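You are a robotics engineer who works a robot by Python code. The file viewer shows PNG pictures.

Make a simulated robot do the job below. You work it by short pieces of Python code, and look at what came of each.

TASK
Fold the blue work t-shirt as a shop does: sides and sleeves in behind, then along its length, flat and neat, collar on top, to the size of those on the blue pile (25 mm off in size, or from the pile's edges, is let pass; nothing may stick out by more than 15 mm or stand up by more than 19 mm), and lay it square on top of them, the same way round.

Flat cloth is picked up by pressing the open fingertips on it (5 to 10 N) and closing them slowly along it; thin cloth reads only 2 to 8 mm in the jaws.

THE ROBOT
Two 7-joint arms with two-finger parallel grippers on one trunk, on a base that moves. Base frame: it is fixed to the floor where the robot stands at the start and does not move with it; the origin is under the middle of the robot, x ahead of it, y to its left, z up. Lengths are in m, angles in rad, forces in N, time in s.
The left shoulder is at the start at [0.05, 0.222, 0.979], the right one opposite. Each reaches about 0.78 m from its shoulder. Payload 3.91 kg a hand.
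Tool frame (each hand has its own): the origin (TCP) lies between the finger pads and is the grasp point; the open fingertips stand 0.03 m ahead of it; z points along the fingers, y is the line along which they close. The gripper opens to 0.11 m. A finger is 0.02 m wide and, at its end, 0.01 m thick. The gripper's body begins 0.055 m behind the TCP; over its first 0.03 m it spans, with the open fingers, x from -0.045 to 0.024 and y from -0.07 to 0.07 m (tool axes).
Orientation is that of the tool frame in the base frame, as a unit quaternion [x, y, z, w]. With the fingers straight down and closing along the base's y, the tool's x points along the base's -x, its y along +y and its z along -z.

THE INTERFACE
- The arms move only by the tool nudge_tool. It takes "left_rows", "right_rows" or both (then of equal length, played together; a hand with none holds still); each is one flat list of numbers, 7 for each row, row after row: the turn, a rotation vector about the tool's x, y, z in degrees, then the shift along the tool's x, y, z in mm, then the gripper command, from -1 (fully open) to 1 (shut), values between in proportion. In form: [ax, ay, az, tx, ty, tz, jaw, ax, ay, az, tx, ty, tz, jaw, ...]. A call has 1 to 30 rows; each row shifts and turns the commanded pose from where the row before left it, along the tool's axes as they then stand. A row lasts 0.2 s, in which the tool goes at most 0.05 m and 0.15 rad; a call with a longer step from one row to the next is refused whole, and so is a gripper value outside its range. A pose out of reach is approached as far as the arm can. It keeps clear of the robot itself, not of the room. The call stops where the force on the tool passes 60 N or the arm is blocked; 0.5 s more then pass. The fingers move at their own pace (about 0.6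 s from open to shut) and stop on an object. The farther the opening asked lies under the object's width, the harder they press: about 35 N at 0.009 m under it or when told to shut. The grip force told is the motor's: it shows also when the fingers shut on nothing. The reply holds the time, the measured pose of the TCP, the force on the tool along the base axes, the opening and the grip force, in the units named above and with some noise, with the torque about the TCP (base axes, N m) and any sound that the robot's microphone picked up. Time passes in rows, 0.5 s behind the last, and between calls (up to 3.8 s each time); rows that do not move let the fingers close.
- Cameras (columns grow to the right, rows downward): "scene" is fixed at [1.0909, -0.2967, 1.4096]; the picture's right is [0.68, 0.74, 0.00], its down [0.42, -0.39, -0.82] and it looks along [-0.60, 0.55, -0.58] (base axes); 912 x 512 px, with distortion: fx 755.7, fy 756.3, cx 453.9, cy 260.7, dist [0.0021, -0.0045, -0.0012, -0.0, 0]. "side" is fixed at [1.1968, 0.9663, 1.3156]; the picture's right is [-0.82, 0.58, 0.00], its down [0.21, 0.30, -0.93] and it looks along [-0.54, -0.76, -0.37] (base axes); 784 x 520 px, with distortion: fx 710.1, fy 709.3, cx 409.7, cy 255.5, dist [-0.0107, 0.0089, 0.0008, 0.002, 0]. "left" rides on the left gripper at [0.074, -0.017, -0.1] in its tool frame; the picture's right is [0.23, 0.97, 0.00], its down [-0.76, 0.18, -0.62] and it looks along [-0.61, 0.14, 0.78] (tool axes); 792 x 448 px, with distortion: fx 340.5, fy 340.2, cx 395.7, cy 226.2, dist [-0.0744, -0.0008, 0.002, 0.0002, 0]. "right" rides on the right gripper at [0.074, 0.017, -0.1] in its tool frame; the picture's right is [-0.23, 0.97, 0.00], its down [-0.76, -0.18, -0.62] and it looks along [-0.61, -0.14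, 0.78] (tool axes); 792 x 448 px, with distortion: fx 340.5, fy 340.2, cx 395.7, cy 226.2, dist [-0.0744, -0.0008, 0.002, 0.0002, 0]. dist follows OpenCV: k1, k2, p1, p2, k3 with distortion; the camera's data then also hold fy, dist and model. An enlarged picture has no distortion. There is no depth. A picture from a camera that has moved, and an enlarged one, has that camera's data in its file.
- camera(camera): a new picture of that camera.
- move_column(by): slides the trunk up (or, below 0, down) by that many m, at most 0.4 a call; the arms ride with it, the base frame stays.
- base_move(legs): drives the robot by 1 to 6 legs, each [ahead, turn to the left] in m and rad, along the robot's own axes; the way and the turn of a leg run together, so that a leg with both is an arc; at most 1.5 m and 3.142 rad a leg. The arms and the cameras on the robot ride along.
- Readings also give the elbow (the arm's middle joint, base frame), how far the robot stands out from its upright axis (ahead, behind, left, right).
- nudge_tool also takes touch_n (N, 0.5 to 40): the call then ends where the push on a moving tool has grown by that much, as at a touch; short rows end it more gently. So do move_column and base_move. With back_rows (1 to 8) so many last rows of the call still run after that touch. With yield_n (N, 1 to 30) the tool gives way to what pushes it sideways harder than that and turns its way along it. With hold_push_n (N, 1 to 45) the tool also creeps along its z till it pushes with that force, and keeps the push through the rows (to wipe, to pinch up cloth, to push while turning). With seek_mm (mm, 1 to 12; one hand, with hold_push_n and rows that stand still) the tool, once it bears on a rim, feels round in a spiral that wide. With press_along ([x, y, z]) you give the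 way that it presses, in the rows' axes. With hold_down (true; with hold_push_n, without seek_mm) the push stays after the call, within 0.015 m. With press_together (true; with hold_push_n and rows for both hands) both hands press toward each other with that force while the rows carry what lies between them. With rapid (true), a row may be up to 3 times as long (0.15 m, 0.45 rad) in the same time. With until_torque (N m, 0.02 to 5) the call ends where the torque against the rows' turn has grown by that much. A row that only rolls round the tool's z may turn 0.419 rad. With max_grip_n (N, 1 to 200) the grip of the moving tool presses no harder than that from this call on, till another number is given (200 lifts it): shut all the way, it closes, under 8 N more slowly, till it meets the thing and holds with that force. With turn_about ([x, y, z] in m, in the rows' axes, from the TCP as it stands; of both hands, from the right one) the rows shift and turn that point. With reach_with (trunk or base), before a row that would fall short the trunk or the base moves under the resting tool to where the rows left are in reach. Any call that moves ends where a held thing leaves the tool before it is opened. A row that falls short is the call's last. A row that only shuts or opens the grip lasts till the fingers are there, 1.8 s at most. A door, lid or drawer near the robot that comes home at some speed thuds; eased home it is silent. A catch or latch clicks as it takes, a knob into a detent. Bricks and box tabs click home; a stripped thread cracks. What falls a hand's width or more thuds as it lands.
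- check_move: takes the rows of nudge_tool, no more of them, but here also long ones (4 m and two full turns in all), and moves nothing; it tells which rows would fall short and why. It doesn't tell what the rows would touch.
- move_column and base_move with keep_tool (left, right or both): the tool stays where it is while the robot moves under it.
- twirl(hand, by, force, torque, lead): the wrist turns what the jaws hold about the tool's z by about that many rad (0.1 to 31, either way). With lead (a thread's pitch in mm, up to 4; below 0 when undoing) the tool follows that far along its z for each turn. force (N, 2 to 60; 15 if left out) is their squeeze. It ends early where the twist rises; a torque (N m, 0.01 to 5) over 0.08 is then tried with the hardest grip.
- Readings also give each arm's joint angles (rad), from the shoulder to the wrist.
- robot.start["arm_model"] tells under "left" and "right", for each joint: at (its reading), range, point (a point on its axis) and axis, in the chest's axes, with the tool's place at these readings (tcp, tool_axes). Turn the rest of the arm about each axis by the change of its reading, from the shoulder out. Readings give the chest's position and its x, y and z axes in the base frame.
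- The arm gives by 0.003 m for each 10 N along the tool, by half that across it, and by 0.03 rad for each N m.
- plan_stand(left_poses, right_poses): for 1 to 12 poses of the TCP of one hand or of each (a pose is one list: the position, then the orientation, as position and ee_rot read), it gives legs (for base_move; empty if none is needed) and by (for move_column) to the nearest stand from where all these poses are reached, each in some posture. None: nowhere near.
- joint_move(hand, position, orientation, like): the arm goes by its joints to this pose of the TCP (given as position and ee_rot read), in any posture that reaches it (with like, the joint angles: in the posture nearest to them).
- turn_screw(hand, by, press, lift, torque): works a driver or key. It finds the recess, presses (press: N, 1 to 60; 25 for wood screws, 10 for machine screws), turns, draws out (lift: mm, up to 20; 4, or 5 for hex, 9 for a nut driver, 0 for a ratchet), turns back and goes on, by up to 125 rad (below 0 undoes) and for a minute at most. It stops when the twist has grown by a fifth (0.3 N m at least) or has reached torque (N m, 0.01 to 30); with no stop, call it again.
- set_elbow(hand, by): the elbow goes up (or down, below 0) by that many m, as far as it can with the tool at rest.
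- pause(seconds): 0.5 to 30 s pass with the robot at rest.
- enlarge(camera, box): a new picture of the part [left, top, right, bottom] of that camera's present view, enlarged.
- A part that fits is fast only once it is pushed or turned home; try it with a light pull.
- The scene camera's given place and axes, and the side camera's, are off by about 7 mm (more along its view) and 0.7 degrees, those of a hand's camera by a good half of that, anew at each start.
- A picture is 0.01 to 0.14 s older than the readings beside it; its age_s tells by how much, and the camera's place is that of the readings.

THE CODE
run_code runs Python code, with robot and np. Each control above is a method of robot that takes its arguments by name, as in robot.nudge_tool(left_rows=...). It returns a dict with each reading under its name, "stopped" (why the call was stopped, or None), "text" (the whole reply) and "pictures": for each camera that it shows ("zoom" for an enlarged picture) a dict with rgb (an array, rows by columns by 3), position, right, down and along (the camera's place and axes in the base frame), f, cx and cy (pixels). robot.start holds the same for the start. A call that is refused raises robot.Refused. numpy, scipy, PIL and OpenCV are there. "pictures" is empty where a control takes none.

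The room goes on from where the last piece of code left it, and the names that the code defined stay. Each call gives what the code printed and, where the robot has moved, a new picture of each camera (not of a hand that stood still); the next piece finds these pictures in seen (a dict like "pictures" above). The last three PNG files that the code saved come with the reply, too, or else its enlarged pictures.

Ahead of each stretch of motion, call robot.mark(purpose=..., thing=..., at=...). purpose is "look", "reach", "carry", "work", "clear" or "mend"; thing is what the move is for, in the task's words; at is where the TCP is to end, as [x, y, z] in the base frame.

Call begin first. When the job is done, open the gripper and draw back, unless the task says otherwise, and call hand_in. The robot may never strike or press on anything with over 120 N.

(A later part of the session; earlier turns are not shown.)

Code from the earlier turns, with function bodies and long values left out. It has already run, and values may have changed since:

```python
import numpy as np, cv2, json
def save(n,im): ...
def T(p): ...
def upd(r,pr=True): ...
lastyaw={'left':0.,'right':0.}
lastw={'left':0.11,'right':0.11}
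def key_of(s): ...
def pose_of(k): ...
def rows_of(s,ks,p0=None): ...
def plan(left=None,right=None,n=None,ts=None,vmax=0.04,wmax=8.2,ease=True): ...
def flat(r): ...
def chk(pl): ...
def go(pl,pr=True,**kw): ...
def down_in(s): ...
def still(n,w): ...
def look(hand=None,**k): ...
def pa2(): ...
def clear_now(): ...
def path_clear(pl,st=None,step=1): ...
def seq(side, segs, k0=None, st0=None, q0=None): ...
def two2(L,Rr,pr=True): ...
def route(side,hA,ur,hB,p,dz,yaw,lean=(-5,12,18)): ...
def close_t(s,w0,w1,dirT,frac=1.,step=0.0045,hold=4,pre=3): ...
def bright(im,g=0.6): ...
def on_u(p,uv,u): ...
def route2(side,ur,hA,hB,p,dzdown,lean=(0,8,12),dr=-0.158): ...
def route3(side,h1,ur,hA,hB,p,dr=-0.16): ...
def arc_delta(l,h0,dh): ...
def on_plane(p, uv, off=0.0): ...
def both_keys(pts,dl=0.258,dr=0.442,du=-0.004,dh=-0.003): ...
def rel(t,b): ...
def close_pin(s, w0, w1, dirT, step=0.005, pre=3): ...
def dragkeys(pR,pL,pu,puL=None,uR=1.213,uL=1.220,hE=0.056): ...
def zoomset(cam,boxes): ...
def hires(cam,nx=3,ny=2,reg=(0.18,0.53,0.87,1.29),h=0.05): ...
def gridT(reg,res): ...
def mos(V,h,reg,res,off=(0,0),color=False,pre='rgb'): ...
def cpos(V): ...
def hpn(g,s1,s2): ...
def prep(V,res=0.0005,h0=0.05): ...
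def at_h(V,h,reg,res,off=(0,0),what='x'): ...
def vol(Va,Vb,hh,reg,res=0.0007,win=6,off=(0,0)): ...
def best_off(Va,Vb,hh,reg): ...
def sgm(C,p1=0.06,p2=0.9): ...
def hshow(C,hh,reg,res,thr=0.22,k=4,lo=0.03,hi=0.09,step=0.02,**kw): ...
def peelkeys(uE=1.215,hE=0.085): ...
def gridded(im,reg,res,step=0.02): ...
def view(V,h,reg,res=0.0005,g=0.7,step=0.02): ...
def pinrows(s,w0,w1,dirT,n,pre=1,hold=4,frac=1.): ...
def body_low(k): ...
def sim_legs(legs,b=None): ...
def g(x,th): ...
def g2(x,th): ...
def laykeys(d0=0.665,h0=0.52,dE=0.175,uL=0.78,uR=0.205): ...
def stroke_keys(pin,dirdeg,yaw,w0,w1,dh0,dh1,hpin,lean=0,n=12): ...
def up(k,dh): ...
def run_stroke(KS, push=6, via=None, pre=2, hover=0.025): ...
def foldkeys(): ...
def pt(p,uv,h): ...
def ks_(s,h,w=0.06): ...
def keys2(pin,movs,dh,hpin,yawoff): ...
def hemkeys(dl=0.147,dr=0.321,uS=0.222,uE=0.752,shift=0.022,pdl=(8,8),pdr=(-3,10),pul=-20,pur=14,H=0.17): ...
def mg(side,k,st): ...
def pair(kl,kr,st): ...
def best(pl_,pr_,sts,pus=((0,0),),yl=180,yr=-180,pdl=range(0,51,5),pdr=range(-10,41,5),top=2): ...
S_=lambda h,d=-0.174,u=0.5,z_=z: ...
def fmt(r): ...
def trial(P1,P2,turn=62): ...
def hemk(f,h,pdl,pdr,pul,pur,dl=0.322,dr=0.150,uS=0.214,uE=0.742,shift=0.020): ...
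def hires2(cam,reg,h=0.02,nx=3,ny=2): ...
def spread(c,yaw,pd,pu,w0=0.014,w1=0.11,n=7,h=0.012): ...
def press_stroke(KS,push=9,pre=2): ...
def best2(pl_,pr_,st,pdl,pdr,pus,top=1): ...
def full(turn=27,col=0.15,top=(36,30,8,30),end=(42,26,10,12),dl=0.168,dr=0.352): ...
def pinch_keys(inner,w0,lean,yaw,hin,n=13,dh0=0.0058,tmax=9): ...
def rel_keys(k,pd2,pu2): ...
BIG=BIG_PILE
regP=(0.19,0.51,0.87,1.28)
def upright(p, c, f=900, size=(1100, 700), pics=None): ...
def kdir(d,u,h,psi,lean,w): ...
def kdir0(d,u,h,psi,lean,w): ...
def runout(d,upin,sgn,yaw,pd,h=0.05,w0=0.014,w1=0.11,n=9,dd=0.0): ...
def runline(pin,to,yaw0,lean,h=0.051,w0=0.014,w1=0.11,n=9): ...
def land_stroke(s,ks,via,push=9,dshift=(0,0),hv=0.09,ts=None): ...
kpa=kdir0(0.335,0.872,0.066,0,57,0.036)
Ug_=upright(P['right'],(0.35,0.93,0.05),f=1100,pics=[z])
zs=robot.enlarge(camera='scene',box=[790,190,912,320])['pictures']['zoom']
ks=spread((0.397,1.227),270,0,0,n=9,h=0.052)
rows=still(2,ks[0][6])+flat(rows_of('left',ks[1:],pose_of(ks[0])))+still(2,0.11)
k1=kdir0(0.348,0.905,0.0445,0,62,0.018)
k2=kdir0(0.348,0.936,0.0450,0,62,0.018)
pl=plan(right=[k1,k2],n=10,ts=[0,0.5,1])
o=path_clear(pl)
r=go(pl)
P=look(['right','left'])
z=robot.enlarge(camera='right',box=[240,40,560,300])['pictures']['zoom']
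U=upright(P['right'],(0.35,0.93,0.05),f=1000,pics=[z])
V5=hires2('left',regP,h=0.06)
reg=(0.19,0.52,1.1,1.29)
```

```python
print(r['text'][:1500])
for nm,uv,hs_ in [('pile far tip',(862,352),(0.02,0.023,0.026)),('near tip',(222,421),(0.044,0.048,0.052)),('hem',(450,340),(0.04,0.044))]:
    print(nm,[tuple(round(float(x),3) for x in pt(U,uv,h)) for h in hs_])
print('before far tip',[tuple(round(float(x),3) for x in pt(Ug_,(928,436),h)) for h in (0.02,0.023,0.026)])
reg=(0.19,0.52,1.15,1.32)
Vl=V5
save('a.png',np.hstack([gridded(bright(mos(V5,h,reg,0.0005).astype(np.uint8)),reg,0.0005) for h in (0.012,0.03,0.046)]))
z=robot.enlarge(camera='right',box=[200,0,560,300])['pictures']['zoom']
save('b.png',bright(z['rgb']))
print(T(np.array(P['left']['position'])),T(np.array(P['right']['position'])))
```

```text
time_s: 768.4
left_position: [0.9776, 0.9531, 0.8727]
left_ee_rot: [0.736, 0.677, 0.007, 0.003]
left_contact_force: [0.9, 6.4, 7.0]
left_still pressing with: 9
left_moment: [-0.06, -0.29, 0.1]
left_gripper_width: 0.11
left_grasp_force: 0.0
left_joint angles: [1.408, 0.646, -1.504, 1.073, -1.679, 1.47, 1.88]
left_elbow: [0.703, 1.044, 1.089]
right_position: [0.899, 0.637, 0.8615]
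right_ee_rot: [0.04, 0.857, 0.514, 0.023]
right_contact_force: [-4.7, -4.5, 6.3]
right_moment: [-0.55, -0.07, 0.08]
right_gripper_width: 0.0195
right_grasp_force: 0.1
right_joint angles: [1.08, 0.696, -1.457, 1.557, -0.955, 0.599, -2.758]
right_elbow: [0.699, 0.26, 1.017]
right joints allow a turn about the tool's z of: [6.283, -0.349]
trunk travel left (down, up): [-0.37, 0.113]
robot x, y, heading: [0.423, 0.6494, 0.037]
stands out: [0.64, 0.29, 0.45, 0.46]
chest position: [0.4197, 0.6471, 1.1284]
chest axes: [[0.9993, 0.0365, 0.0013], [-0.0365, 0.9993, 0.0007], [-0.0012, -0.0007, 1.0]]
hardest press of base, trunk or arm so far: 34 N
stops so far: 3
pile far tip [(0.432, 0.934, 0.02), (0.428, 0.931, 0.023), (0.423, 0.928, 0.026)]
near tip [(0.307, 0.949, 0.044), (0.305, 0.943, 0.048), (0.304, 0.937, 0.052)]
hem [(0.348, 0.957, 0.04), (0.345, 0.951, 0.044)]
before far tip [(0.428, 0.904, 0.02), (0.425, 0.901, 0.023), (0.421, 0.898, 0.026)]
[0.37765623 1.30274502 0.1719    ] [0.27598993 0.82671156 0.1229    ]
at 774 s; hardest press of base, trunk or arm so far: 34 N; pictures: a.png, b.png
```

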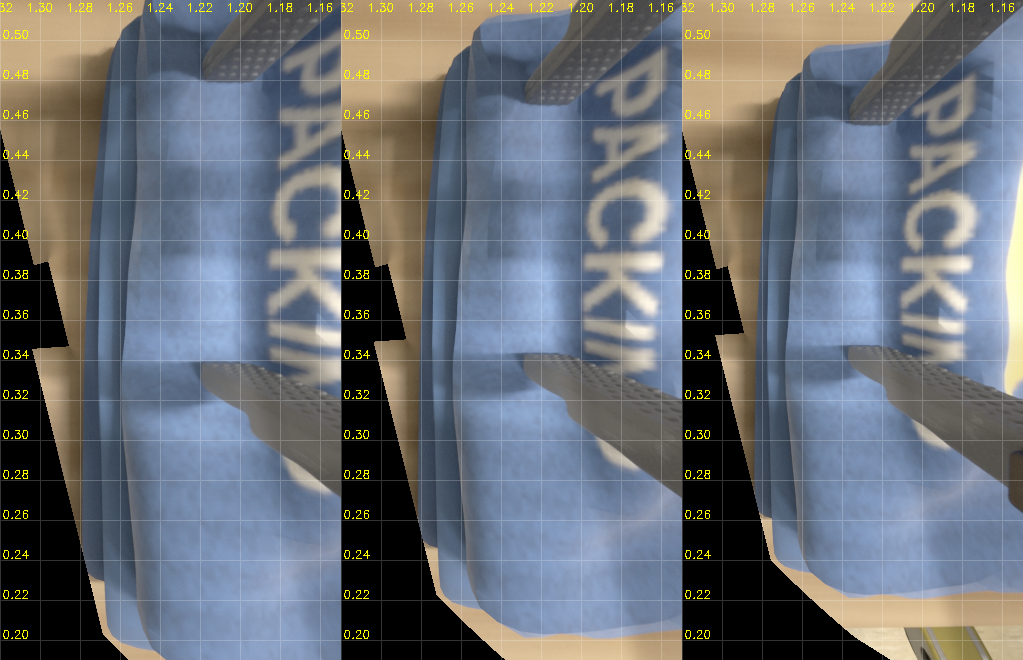

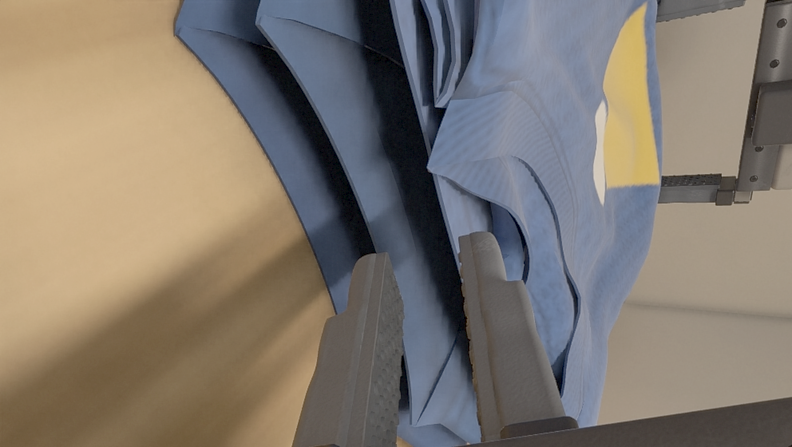

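```python
k0=key_of('right')
ka=kdir0(0.347,0.915,0.050,0,62,0.018);kb=kdir0(0.345,0.905,0.10,0,52,0.04)
pl=plan(right=[ka,kb],n=8,ts=[0,0.45,1]);chk(pl)
robot.mark(purpose='mend',thing='blue pile',at=[float(x) for x in pose_of(kb)[0]])
r=go(pl)
P=look(['right','left'])
VR_b=hires2('right',(0.19,0.51,0.9,1.3),h=0.05)
U=upright(P['right'],(0.36,1.0,0.05),f=1000,pics=VR_b['z']);save('b.png',bright(U['rgb']))
save('a.png',bright(P['left']['rgb']))
zs=robot.enlarge(camera='scene',box=[790,170,912,310])['pictures']['zoom']
save('c.png',bright(zs['rgb']))
```

```text
check 8 every row is in reach
t 780.3 stopped None base [-0.125  0.873  7.58 ] chest z 1.1283
  left tip [0.3986 1.2287 0.0453] w 0.1097 g 0.1 F [-0.6, 3.8, 10.3] q [1.415, 0.649, -1.501, 1.079, -1.676, 1.477, 1.88]
  right tip [0.3446 0.9086 0.0979] w 0.0397 g 0.1 F [-2.7, 2.1, 0.4] q [1.372, 0.784, -1.616, 1.724, -1.103, 0.656, -2.41]
at 780 s; hardest press of base, trunk or arm so far: 34 N; pictures: scene, right, left, side, b.png, a.png, c.png
```

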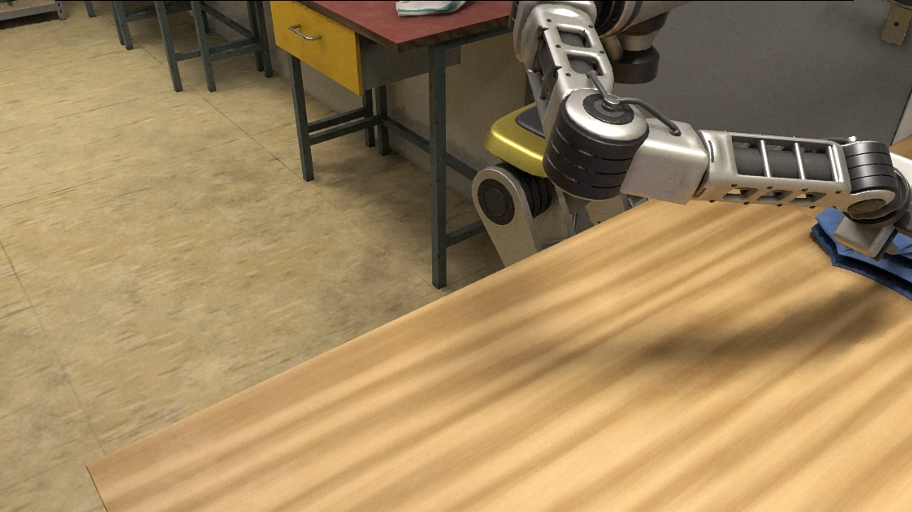

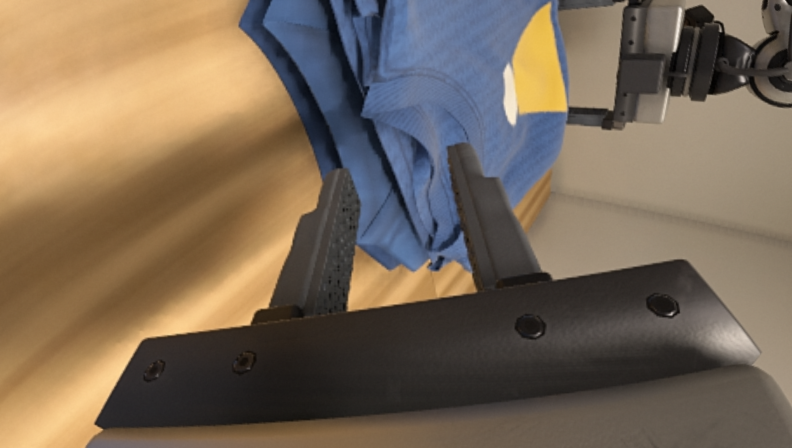

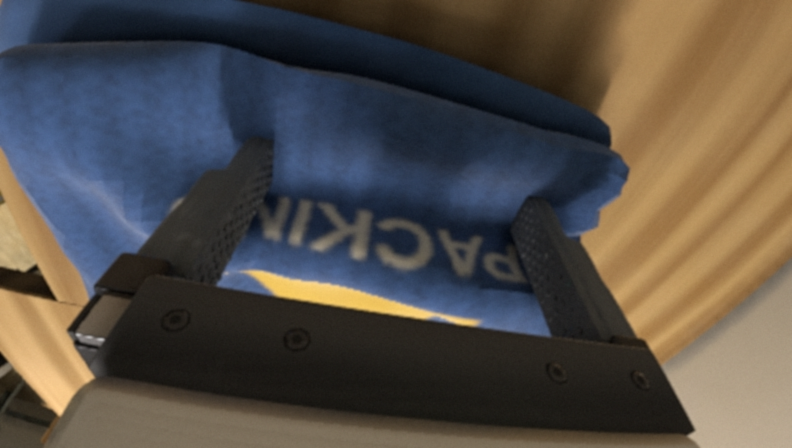

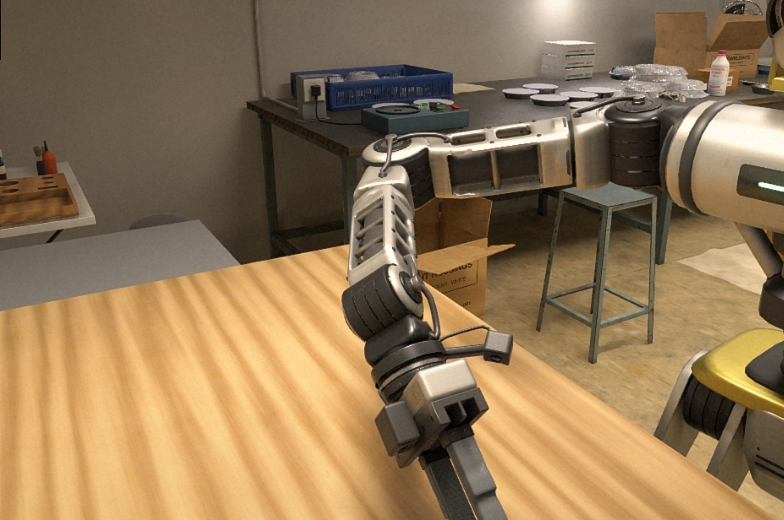

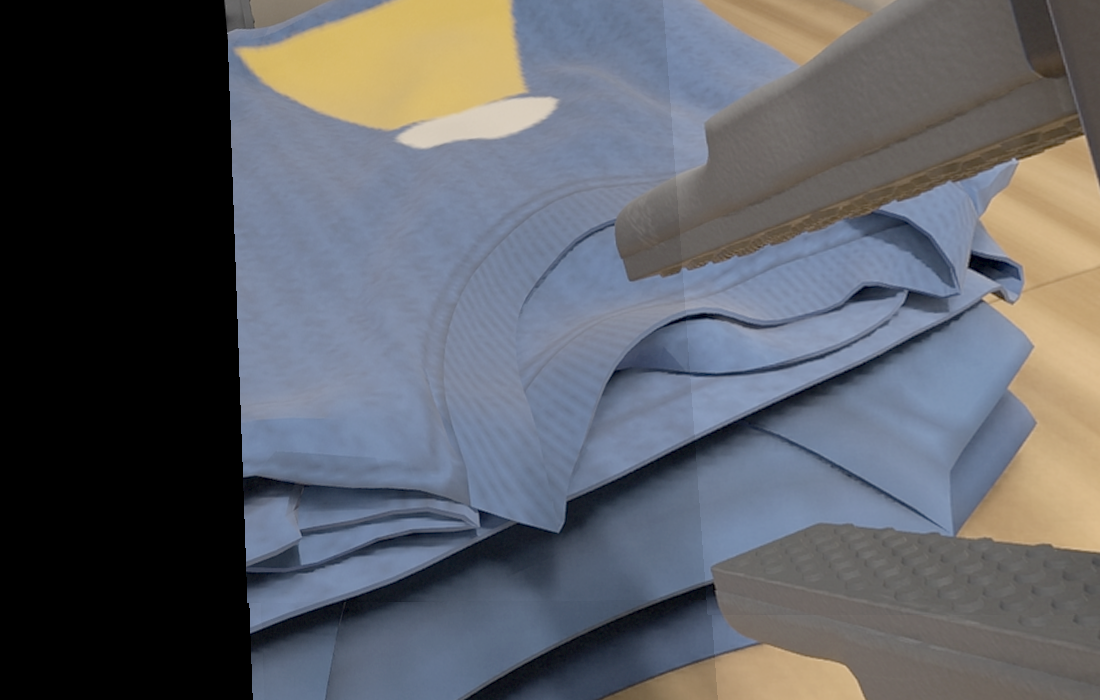

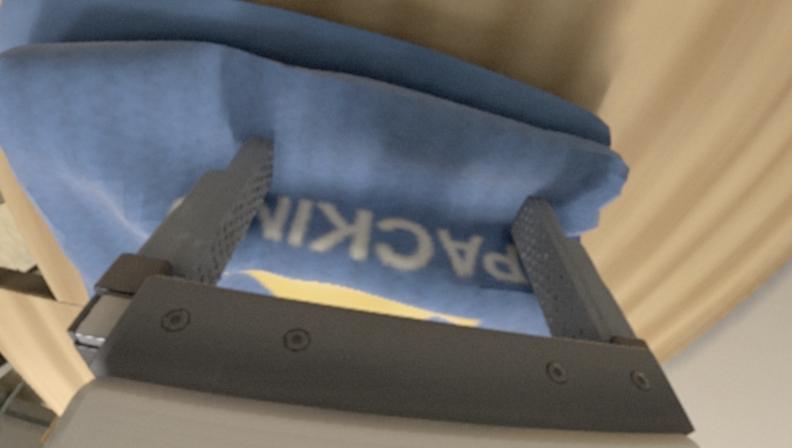

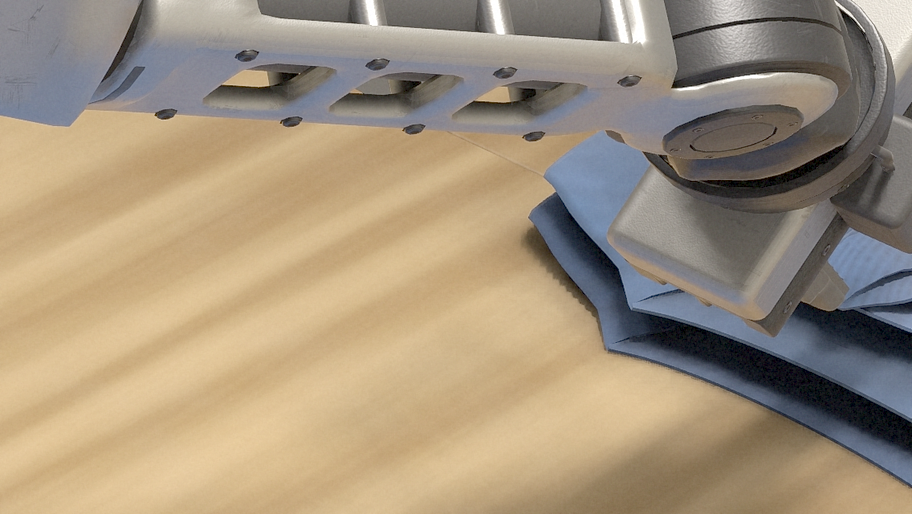

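```python
f3=lambda p,uv,hs_:[tuple(round(float(x),3) for x in pt(p,uv,h)) for h in hs_]
for nm,uv,hs_ in [('pile far tip top',(948,530),(0.02,0.023,0.026)),('pile far corner top',(1033,347),(0.025,0.03)),('pile far corner low',(1036,424),(0.008,0.012)),('near tip',(561,531),(0.044,0.048,0.052)),('far tip',(958,296),(0.046,0.052)),('hem',(700,435),(0.041,)),('hem near',(300,618),(0.041,)),('hem far',(1013,303),(0.035,0.041))]:
    print(nm,f3(U,uv,hs_))
for nm,uv,hs_ in [('pile near tip top',(632,308),(0.02,0.023,0.026)),('pile near tip low',(608,350),(0.004,0.007)),('corner top',(546,176),(0.025,0.03)),('shirt near tip',(840,310),(0.044,0.048))]:
    print('scene',nm,f3(zs,uv,hs_))
zs0=robot.enlarge(camera='scene',box=[790,170,912,290])['pictures']['zoom']
print('before: tip top',f3(zs0,(535,388),(0.023,)),'low',f3(zs0,(527,428),(0.007,)),'corner',f3(zs0,(431,232),(0.03,)))
V5=hires2('left',(0.19,0.53,0.9,1.32),h=0.05)
reg=(0.19,0.54,1.15,1.32)
save('a.png',np.hstack([gridded(bright(mos(V5,h,reg,0.0005).astype(np.uint8)),reg,0.0005) for h in (0.012,0.03,0.048)]))
```

```text
pile far tip top [(0.431, 0.929, 0.02), (0.428, 0.927, 0.023), (0.425, 0.925, 0.026)]
pile far corner top [(0.504, 0.971, 0.025), (0.497, 0.967, 0.03)]
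pile far corner low [(0.497, 0.958, 0.008), (0.492, 0.955, 0.012)]
near tip [(0.337, 0.948, 0.044), (0.335, 0.945, 0.048), (0.333, 0.941, 0.052)]
far tip [(0.475, 0.979, 0.046), (0.467, 0.972, 0.052)]
hem [(0.382, 0.965, 0.041)]
hem near [(0.284, 0.952, 0.041)]
hem far [(0.503, 0.981, 0.035), (0.494, 0.975, 0.041)]
scene pile near tip top [(0.271, 0.927, 0.02), (0.273, 0.922, 0.023), (0.275, 0.917, 0.026)]
scene pile near tip low [(0.271, 0.919, 0.004), (0.273, 0.915, 0.007)]
scene corner top [(0.204, 0.978, 0.025), (0.207, 0.969, 0.03)]
scene shirt near tip [(0.331, 0.947, 0.044), (0.333, 0.94, 0.048)]
before: tip top [(0.272, 0.895, 0.023)] low [(0.273, 0.897, 0.007)] corner [(0.206, 0.94, 0.03)]
at 780 s; hardest press of base, trunk or arm so far: 34 N; pictures: a.png
```

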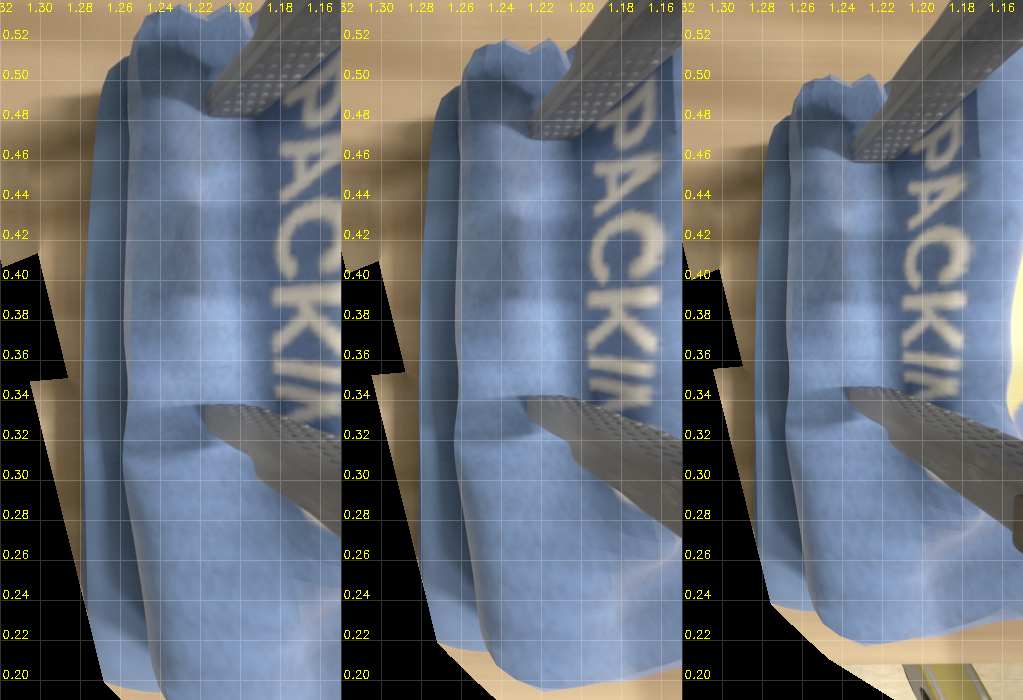

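```python
regP=(0.19,0.55,0.9,1.31)
kv1=[0.345,0.99,0.185,0,0,12,0.11];kv2=[0.275,0.985,0.17,0,0,8,0.11]
pl=plan(right=[kv1]);chk(pl);print(path_clear(pl)[-1])
robot.mark(purpose='mend',thing='collar end of the blue work t-shirt',at=[float(x) for x in pose_of(kv2)[0]])
r=go(pl,pr=False)
V6=hires2('right',regP,h=0.06)
pl=plan(right=[kv2],n=5);r=go(pl)
V7=hires2('right',regP,h=0.06)
reg=(0.19,0.56,0.89,1.30)
save('a.png',gridded(bright(mos(V6,0.058,reg,0.0004).astype(np.uint8)),reg,0.0004))
save('c.png',gridded(bright(mos(V7,0.045,reg,0.0004).astype(np.uint8)),reg,0.0004))
print(BIG)
hh=np.arange(0.03,0.1,0.0015);reg=(0.2,0.53,0.9,1.27)
prep(V6,h0=0.06);prep(V7,h0=0.06);off,sc=best_off(V6,V7,hh[::2],reg);print(off,sc)
C=vol(V6,V7,hh,reg,off=off);im,Hm,S=hshow(C,hh,reg,0.0007);save('b.png',im)
```

```text
check 7 every row is in reach
(0.137, 'wrist-body')
t 783.6 stopped None base [-0.125  0.873  7.58 ] chest z 1.1277
  left tip [0.3985 1.2289 0.0455] w 0.1097 g 0.0 F [-1.3, 3.8, 9.5] q [1.415, 0.649, -1.501, 1.077, -1.674, 1.48, 1.878]
  right tip [0.2752 0.9846 0.1695] w 0.1097 g 0.1 F [0.9, 0.7, -0.2] q [1.932, 0.143, -1.801, 1.571, -1.203, 1.264, -1.653]
(0.1, 0.61, 0.78, 1.38)
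[0. 0.] [ 3  3  4  6 10 15 31 80 91 49 29 19 11  7  4  3  3]
at 784 s; hardest press of base, trunk or arm so far: 34 N; pictures: scene, right, side, a.png, c.png, b.png
```

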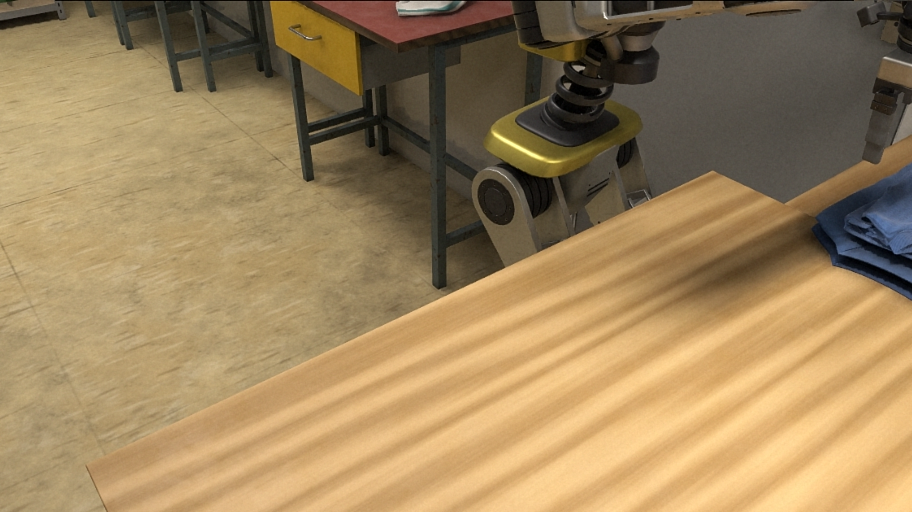

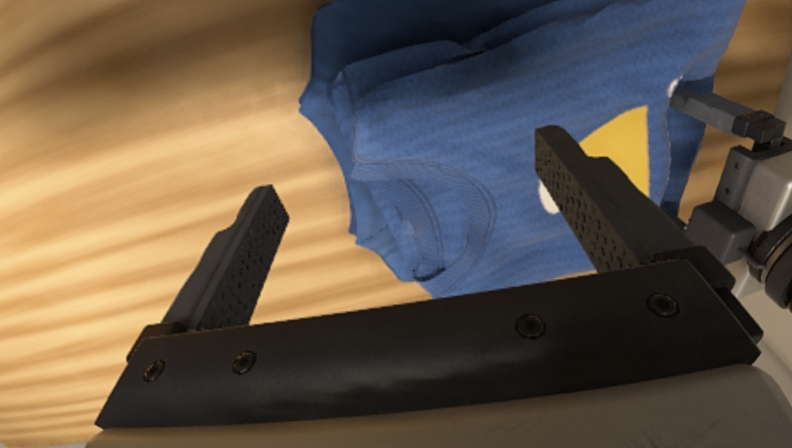

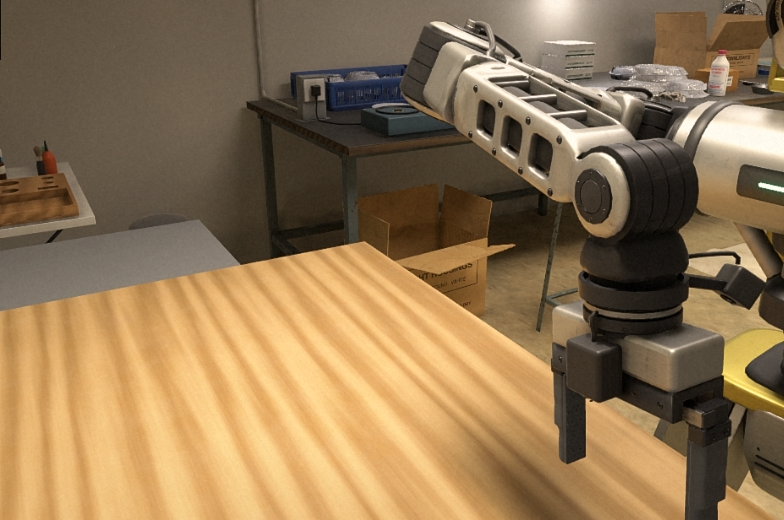

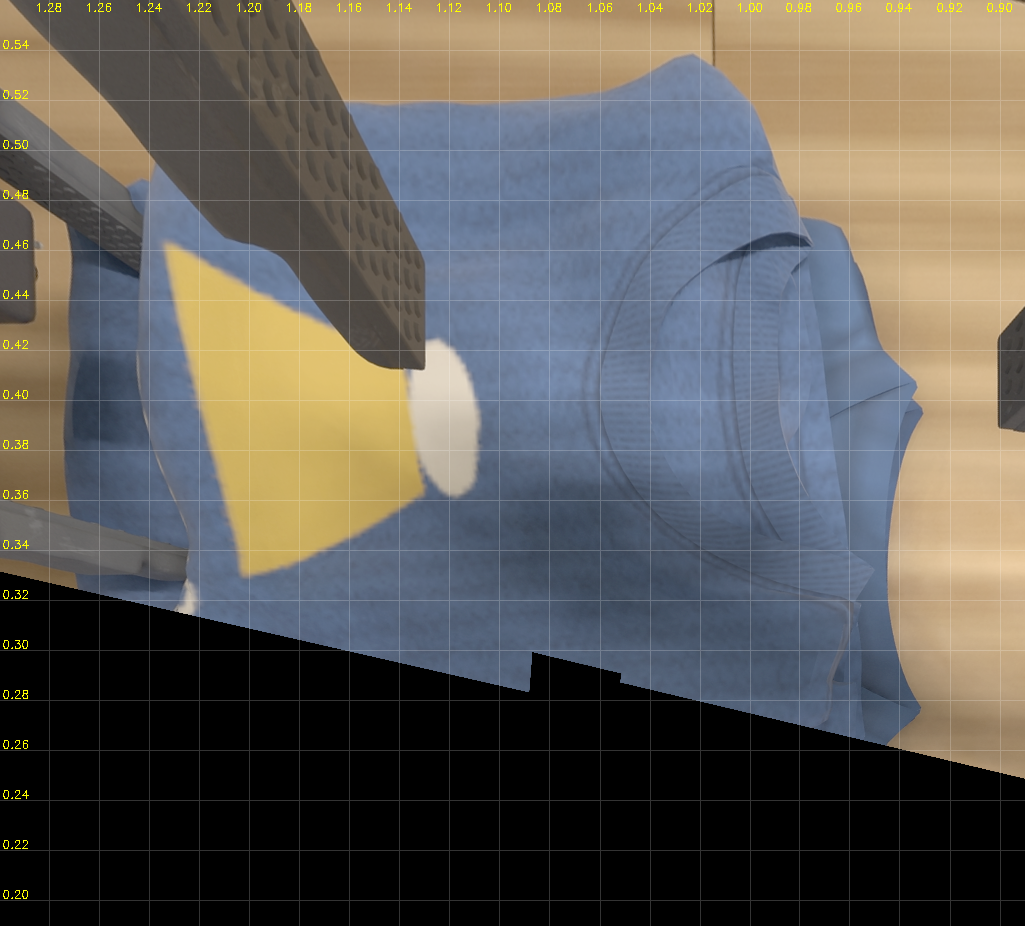

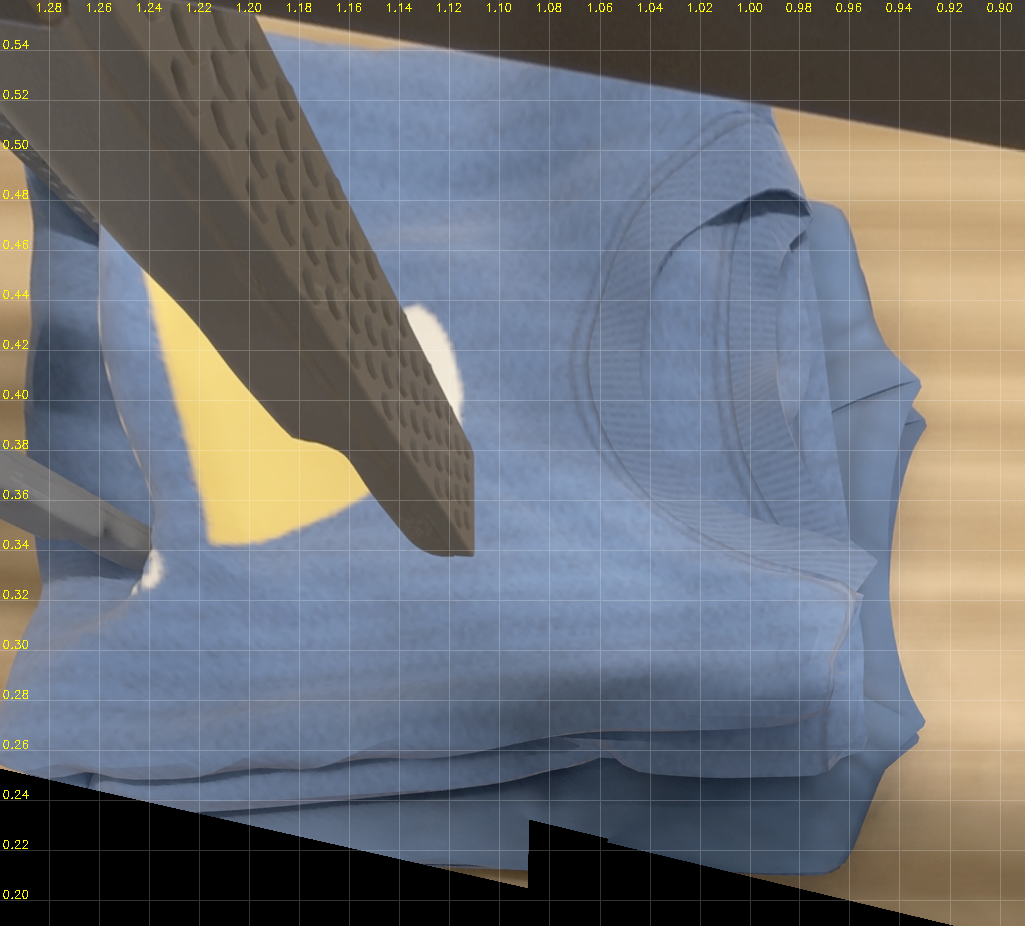

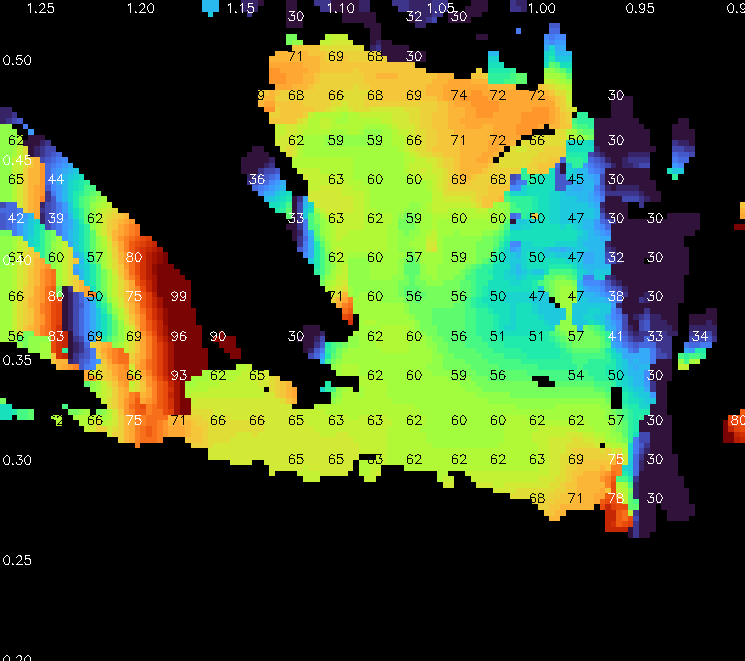

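```python
def drag(s,k_from,k_to,push,n=8,pre=2,**kw):
    ks=[list(np.array(k_from,float)+(np.array(k_to,float)-np.array(k_from,float))*f) for f in np.linspace(0,1,n+1)]
    rows=still(pre,k_from[6])+flat(rows_of(s,ks[1:],pose_of(ks[0])))+still(1,k_to[6])
    r=robot.nudge_tool(**{s+'_rows':rows},hold_push_n=push,press_along=down_in(s),**kw);lastw[s]=k_to[6];lastyaw[s]=k_to[3]
    return upd(r)
kA=[0.312,1.035,0.052,3,0,0,0.08]
pl=plan(right=[up(kA,0.04),kA],ts=[0,0.65,1],n=10);chk(pl);o=path_clear(pl);print(o[:6],o[-1]);assert o[-1][0]>0.03
robot.mark(purpose='mend',thing='collar end of the blue work t-shirt',at=[float(x) for x in pose_of([0.26,1.012,0.05,-3,0,0,0.08])[0]])
r=go(pl)
kB=[0.280,1.020,0.052,-1,0,0,0.08]
r=drag('right',kA,kB,8)
P=look(['right','left'])
zs=robot.enlarge(camera='scene',box=[790,170,912,290])['pictures']['zoom']
save('c.png',bright(zs['rgb']))
Vh=hires2('right',regP,h=0.05);reg=(0.19,0.36,0.9,1.28)
save('a.png',gridded(bright(mos(Vh,0.048,reg,0.0004).astype(np.uint8)),reg,0.0004))
save('b.png',bright(P['left']['rgb']))
```

```text
check 10 every row is in reach
('margins', 0.66, 0.26, 'D', np.float64(0.52), np.float64(0.522)) (0.076, 'body-body')
t 786.1 stopped None base [-0.125  0.873  7.58 ] chest z 1.1278
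  left tip [0.3984 1.2289 0.0455] w 0.1097 g 0.0 F [-1.2, 4.1, 9.6] q [1.415, 0.649, -1.501, 1.077, -1.674, 1.48, 1.878]
  right tip [0.3108 1.0353 0.0519] w 0.0787 g 0.1 F [-0.5, 0.9, 1.9] q [1.663, -0.192, -1.934, 1.059, -1.288, 1.29, -1.876]
t 788.5 stopped None base [-0.125  0.873  7.58 ] chest z 1.1278
  left tip [0.3982 1.2287 0.0455] w 0.1097 g 0.0 F [-1.6, 3.9, 9.4] q [1.415, 0.649, -1.501, 1.077, -1.674, 1.48, 1.878]
  right tip [0.2819 1.0213 0.0472] w 0.0787 g 0.0 F [4.0, 0.7, 7.7] q [1.702, -0.12, -1.953, 1.283, -1.326, 1.223, -1.658]
at 789 s; hardest press of base, trunk or arm so far: 34 N; pictures: scene, right, side, c.png, a.png, b.png
```

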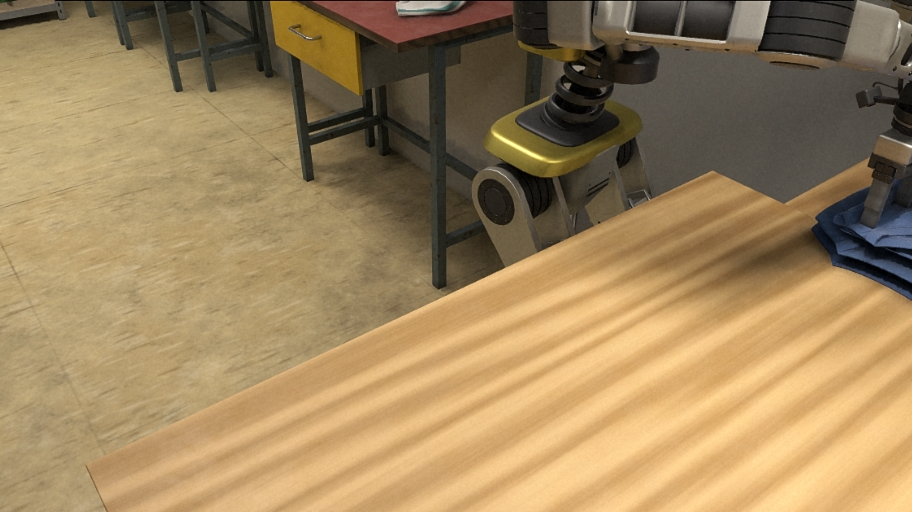

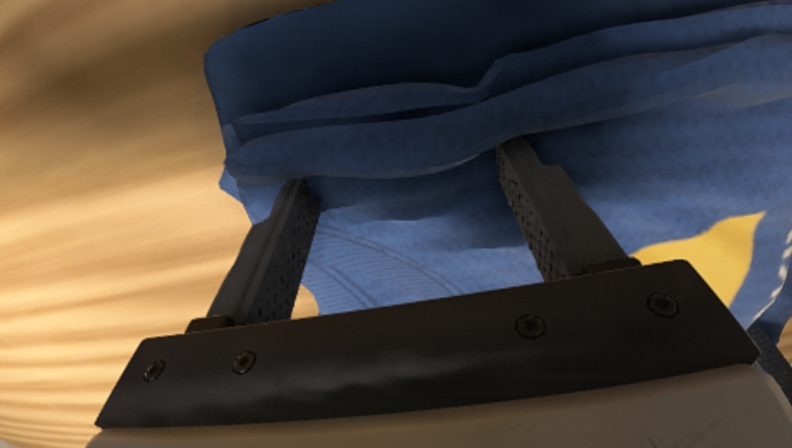

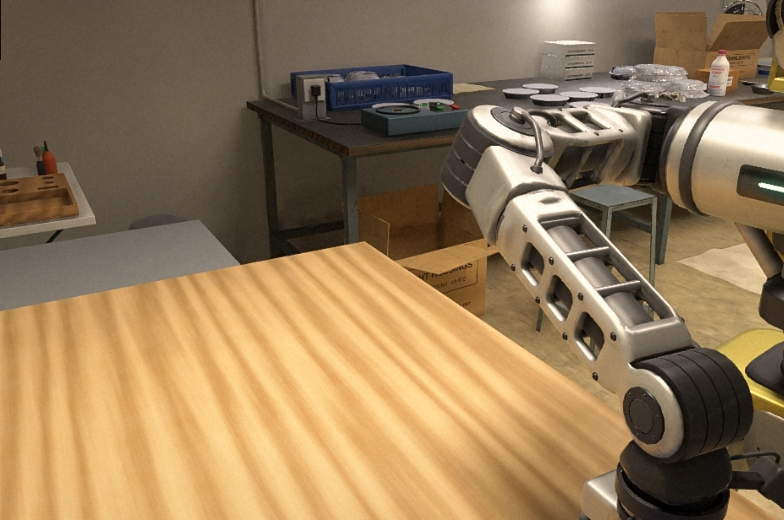

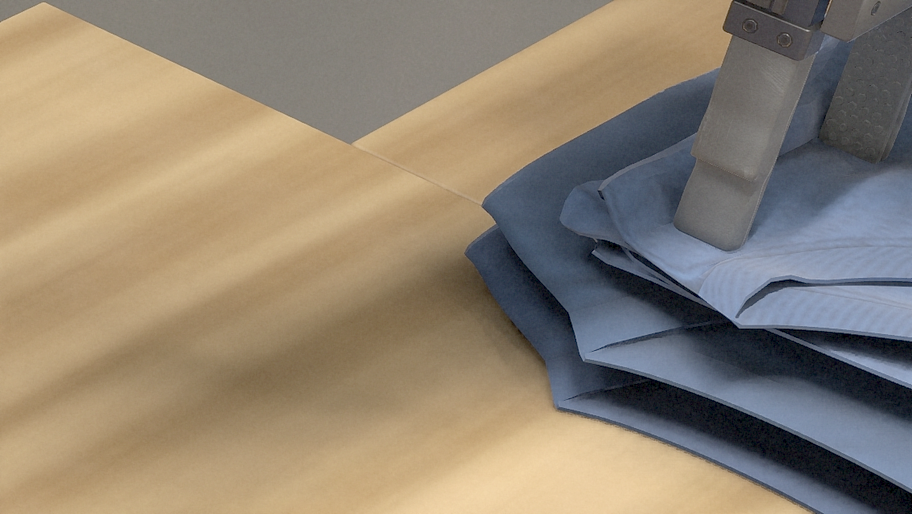

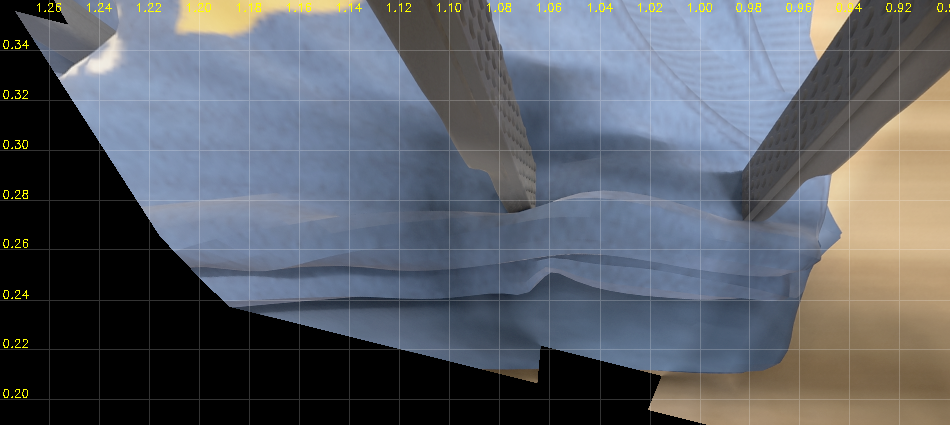

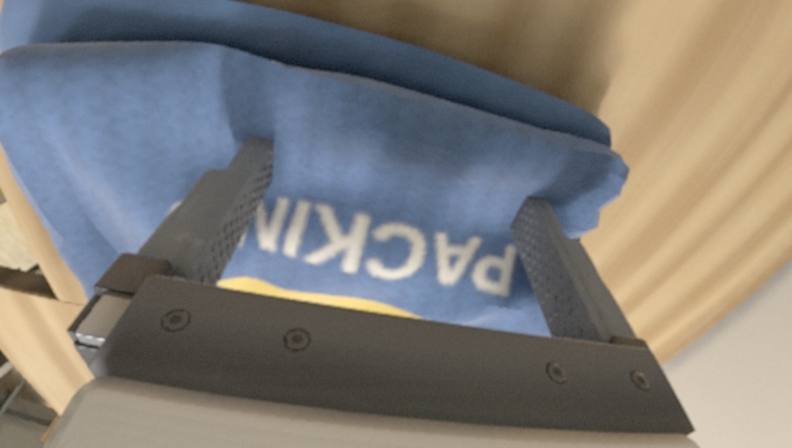

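```python
print(key_of('left').round(4),key_of('right').round(4))
zs=robot.enlarge(camera='scene',box=[790,170,912,290])['pictures']['zoom']
for nm,uv,hs_ in [('near tip',(738,326),(0.046,0.05)),('collar corner',(600,187),(0.055,0.06,0.065)),('hem fold',(561,219),(0.046,0.05,0.054)),('hem bottom corner',(594,251),(0.041,)),('pile tip top',(585,360),(0.023,)),('pile tip low',(558,408),(0.007,)),('pile corner',(483,207),(0.03,))]:
    print(nm,f3(zs,uv,hs_))
z=robot.enlarge(camera='scene',box=[850,195,912,260])['pictures']['zoom']
save('a.png',bright(z['rgb']))
z2=robot.enlarge(camera='right',box=[190,40,420,240])['pictures']['zoom']
save('b.png',bright(z2['rgb']))
```

```text
[  0.3982   1.2287   0.0455 270.5161   0.8091   0.0422   0.11  ] [ 0.2819  1.0213  0.0472 -0.9633  0.4402  0.4762  0.08  ]
near tip [(0.306, 0.94, 0.046), (0.308, 0.933, 0.05)]
collar corner [(0.242, 0.967, 0.055), (0.245, 0.958, 0.06), (0.249, 0.95, 0.065)]
hem fold [(0.238, 0.954, 0.046), (0.241, 0.947, 0.05), (0.244, 0.941, 0.054)]
hem bottom corner [(0.252, 0.953, 0.041)]
pile tip top [(0.273, 0.922, 0.023)]
pile tip low [(0.273, 0.915, 0.007)]
pile corner [(0.207, 0.968, 0.03)]
at 794 s; hardest press of base, trunk or arm so far: 34 N; pictures: a.png, b.png
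```

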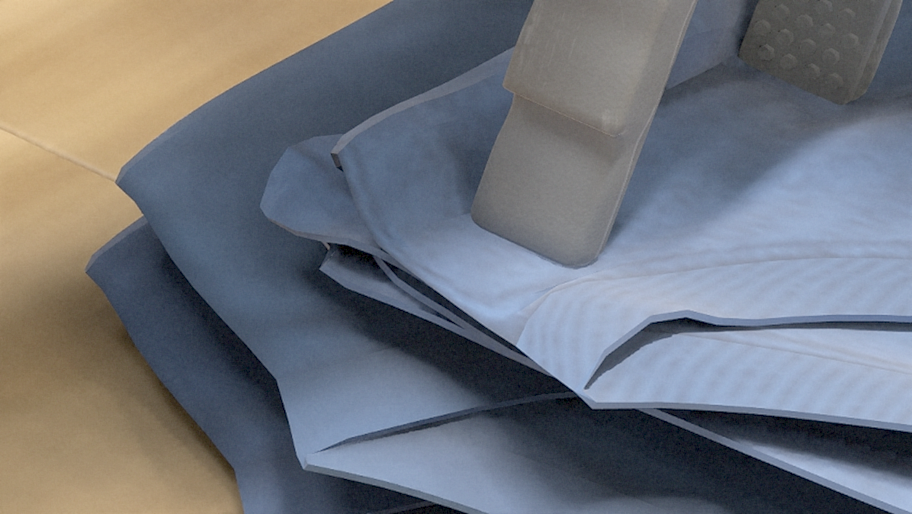

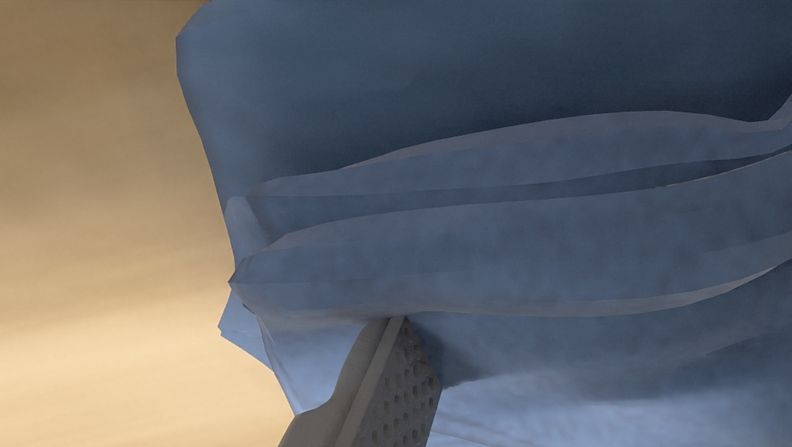

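```python
def side_pinch(dI,u,hI,hbox,w0,w1=0.009,n=10):
    out=[]
    for w in np.linspace(w0,w1,n+1):
        s=(hI-hbox)/(w+0.01);th=np.arcsin(s)
        out.append([dI-w*np.cos(th)/2,u,hI-w*s/2,-90,np.degrees(th),0,w])
    return out
ks=side_pinch(0.264,0.988,0.0468,0.0412,0.038)
print(np.round(ks[0],4),np.round(ks[-1],4))
k0=key_of('right')
pl=plan(right=[up(k0,0.045),up(ks[0],0.05)],ts=[0,0.22,1]);chk(pl);o=path_clear(pl);print(o[:6],o[-1]);assert o[-1][0]>0.03
robot.mark(purpose='mend',thing='near side of the blue work t-shirt',at=[float(x) for x in pose_of(ks[0])[0]])
r=go(pl)
zs=robot.enlarge(camera='scene',box=[790,170,912,290])['pictures']['zoom']
save('c.png',bright(zs['rgb']))
Vh=hires2('right',regP,h=0.05);reg=(0.19,0.56,0.9,1.12)
save('a.png',gridded(bright(mos(Vh,0.05,reg,0.0004).astype(np.uint8)),reg,0.0004))
print(T(np.array(Vh['base']['position'])))
```

```text
[  0.2451   0.988    0.0446 -90.       6.6998   0.       0.038 ] [  0.2597   0.988    0.0455 -90.      17.1418   0.       0.009 ]
check 22 every row is in reach
('margins', 0.66, 0.35, 'D', np.float64(0.52), np.float64(0.489)) (0.099, 'body-body')
t 802.5 stopped None base [-0.125  0.873  7.58 ] chest z 1.1283
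  left tip [0.3982 1.2287 0.0455] w 0.1097 g 0.1 F [-1.7, 5.1, 9.9] q [1.415, 0.649, -1.501, 1.077, -1.674, 1.478, 1.878]
  right tip [0.243  0.9865 0.0915] w 0.0378 g 0.0 F [-0.2, 1.5, 0.0] q [1.997, -0.07, -2.058, 1.644, -1.237, 1.087, 0.103]
[0.24626234 1.06205072 0.2225    ]
at 803 s; hardest press of base, trunk or arm so far: 34 N; pictures: scene, right, side, c.png, a.png
```

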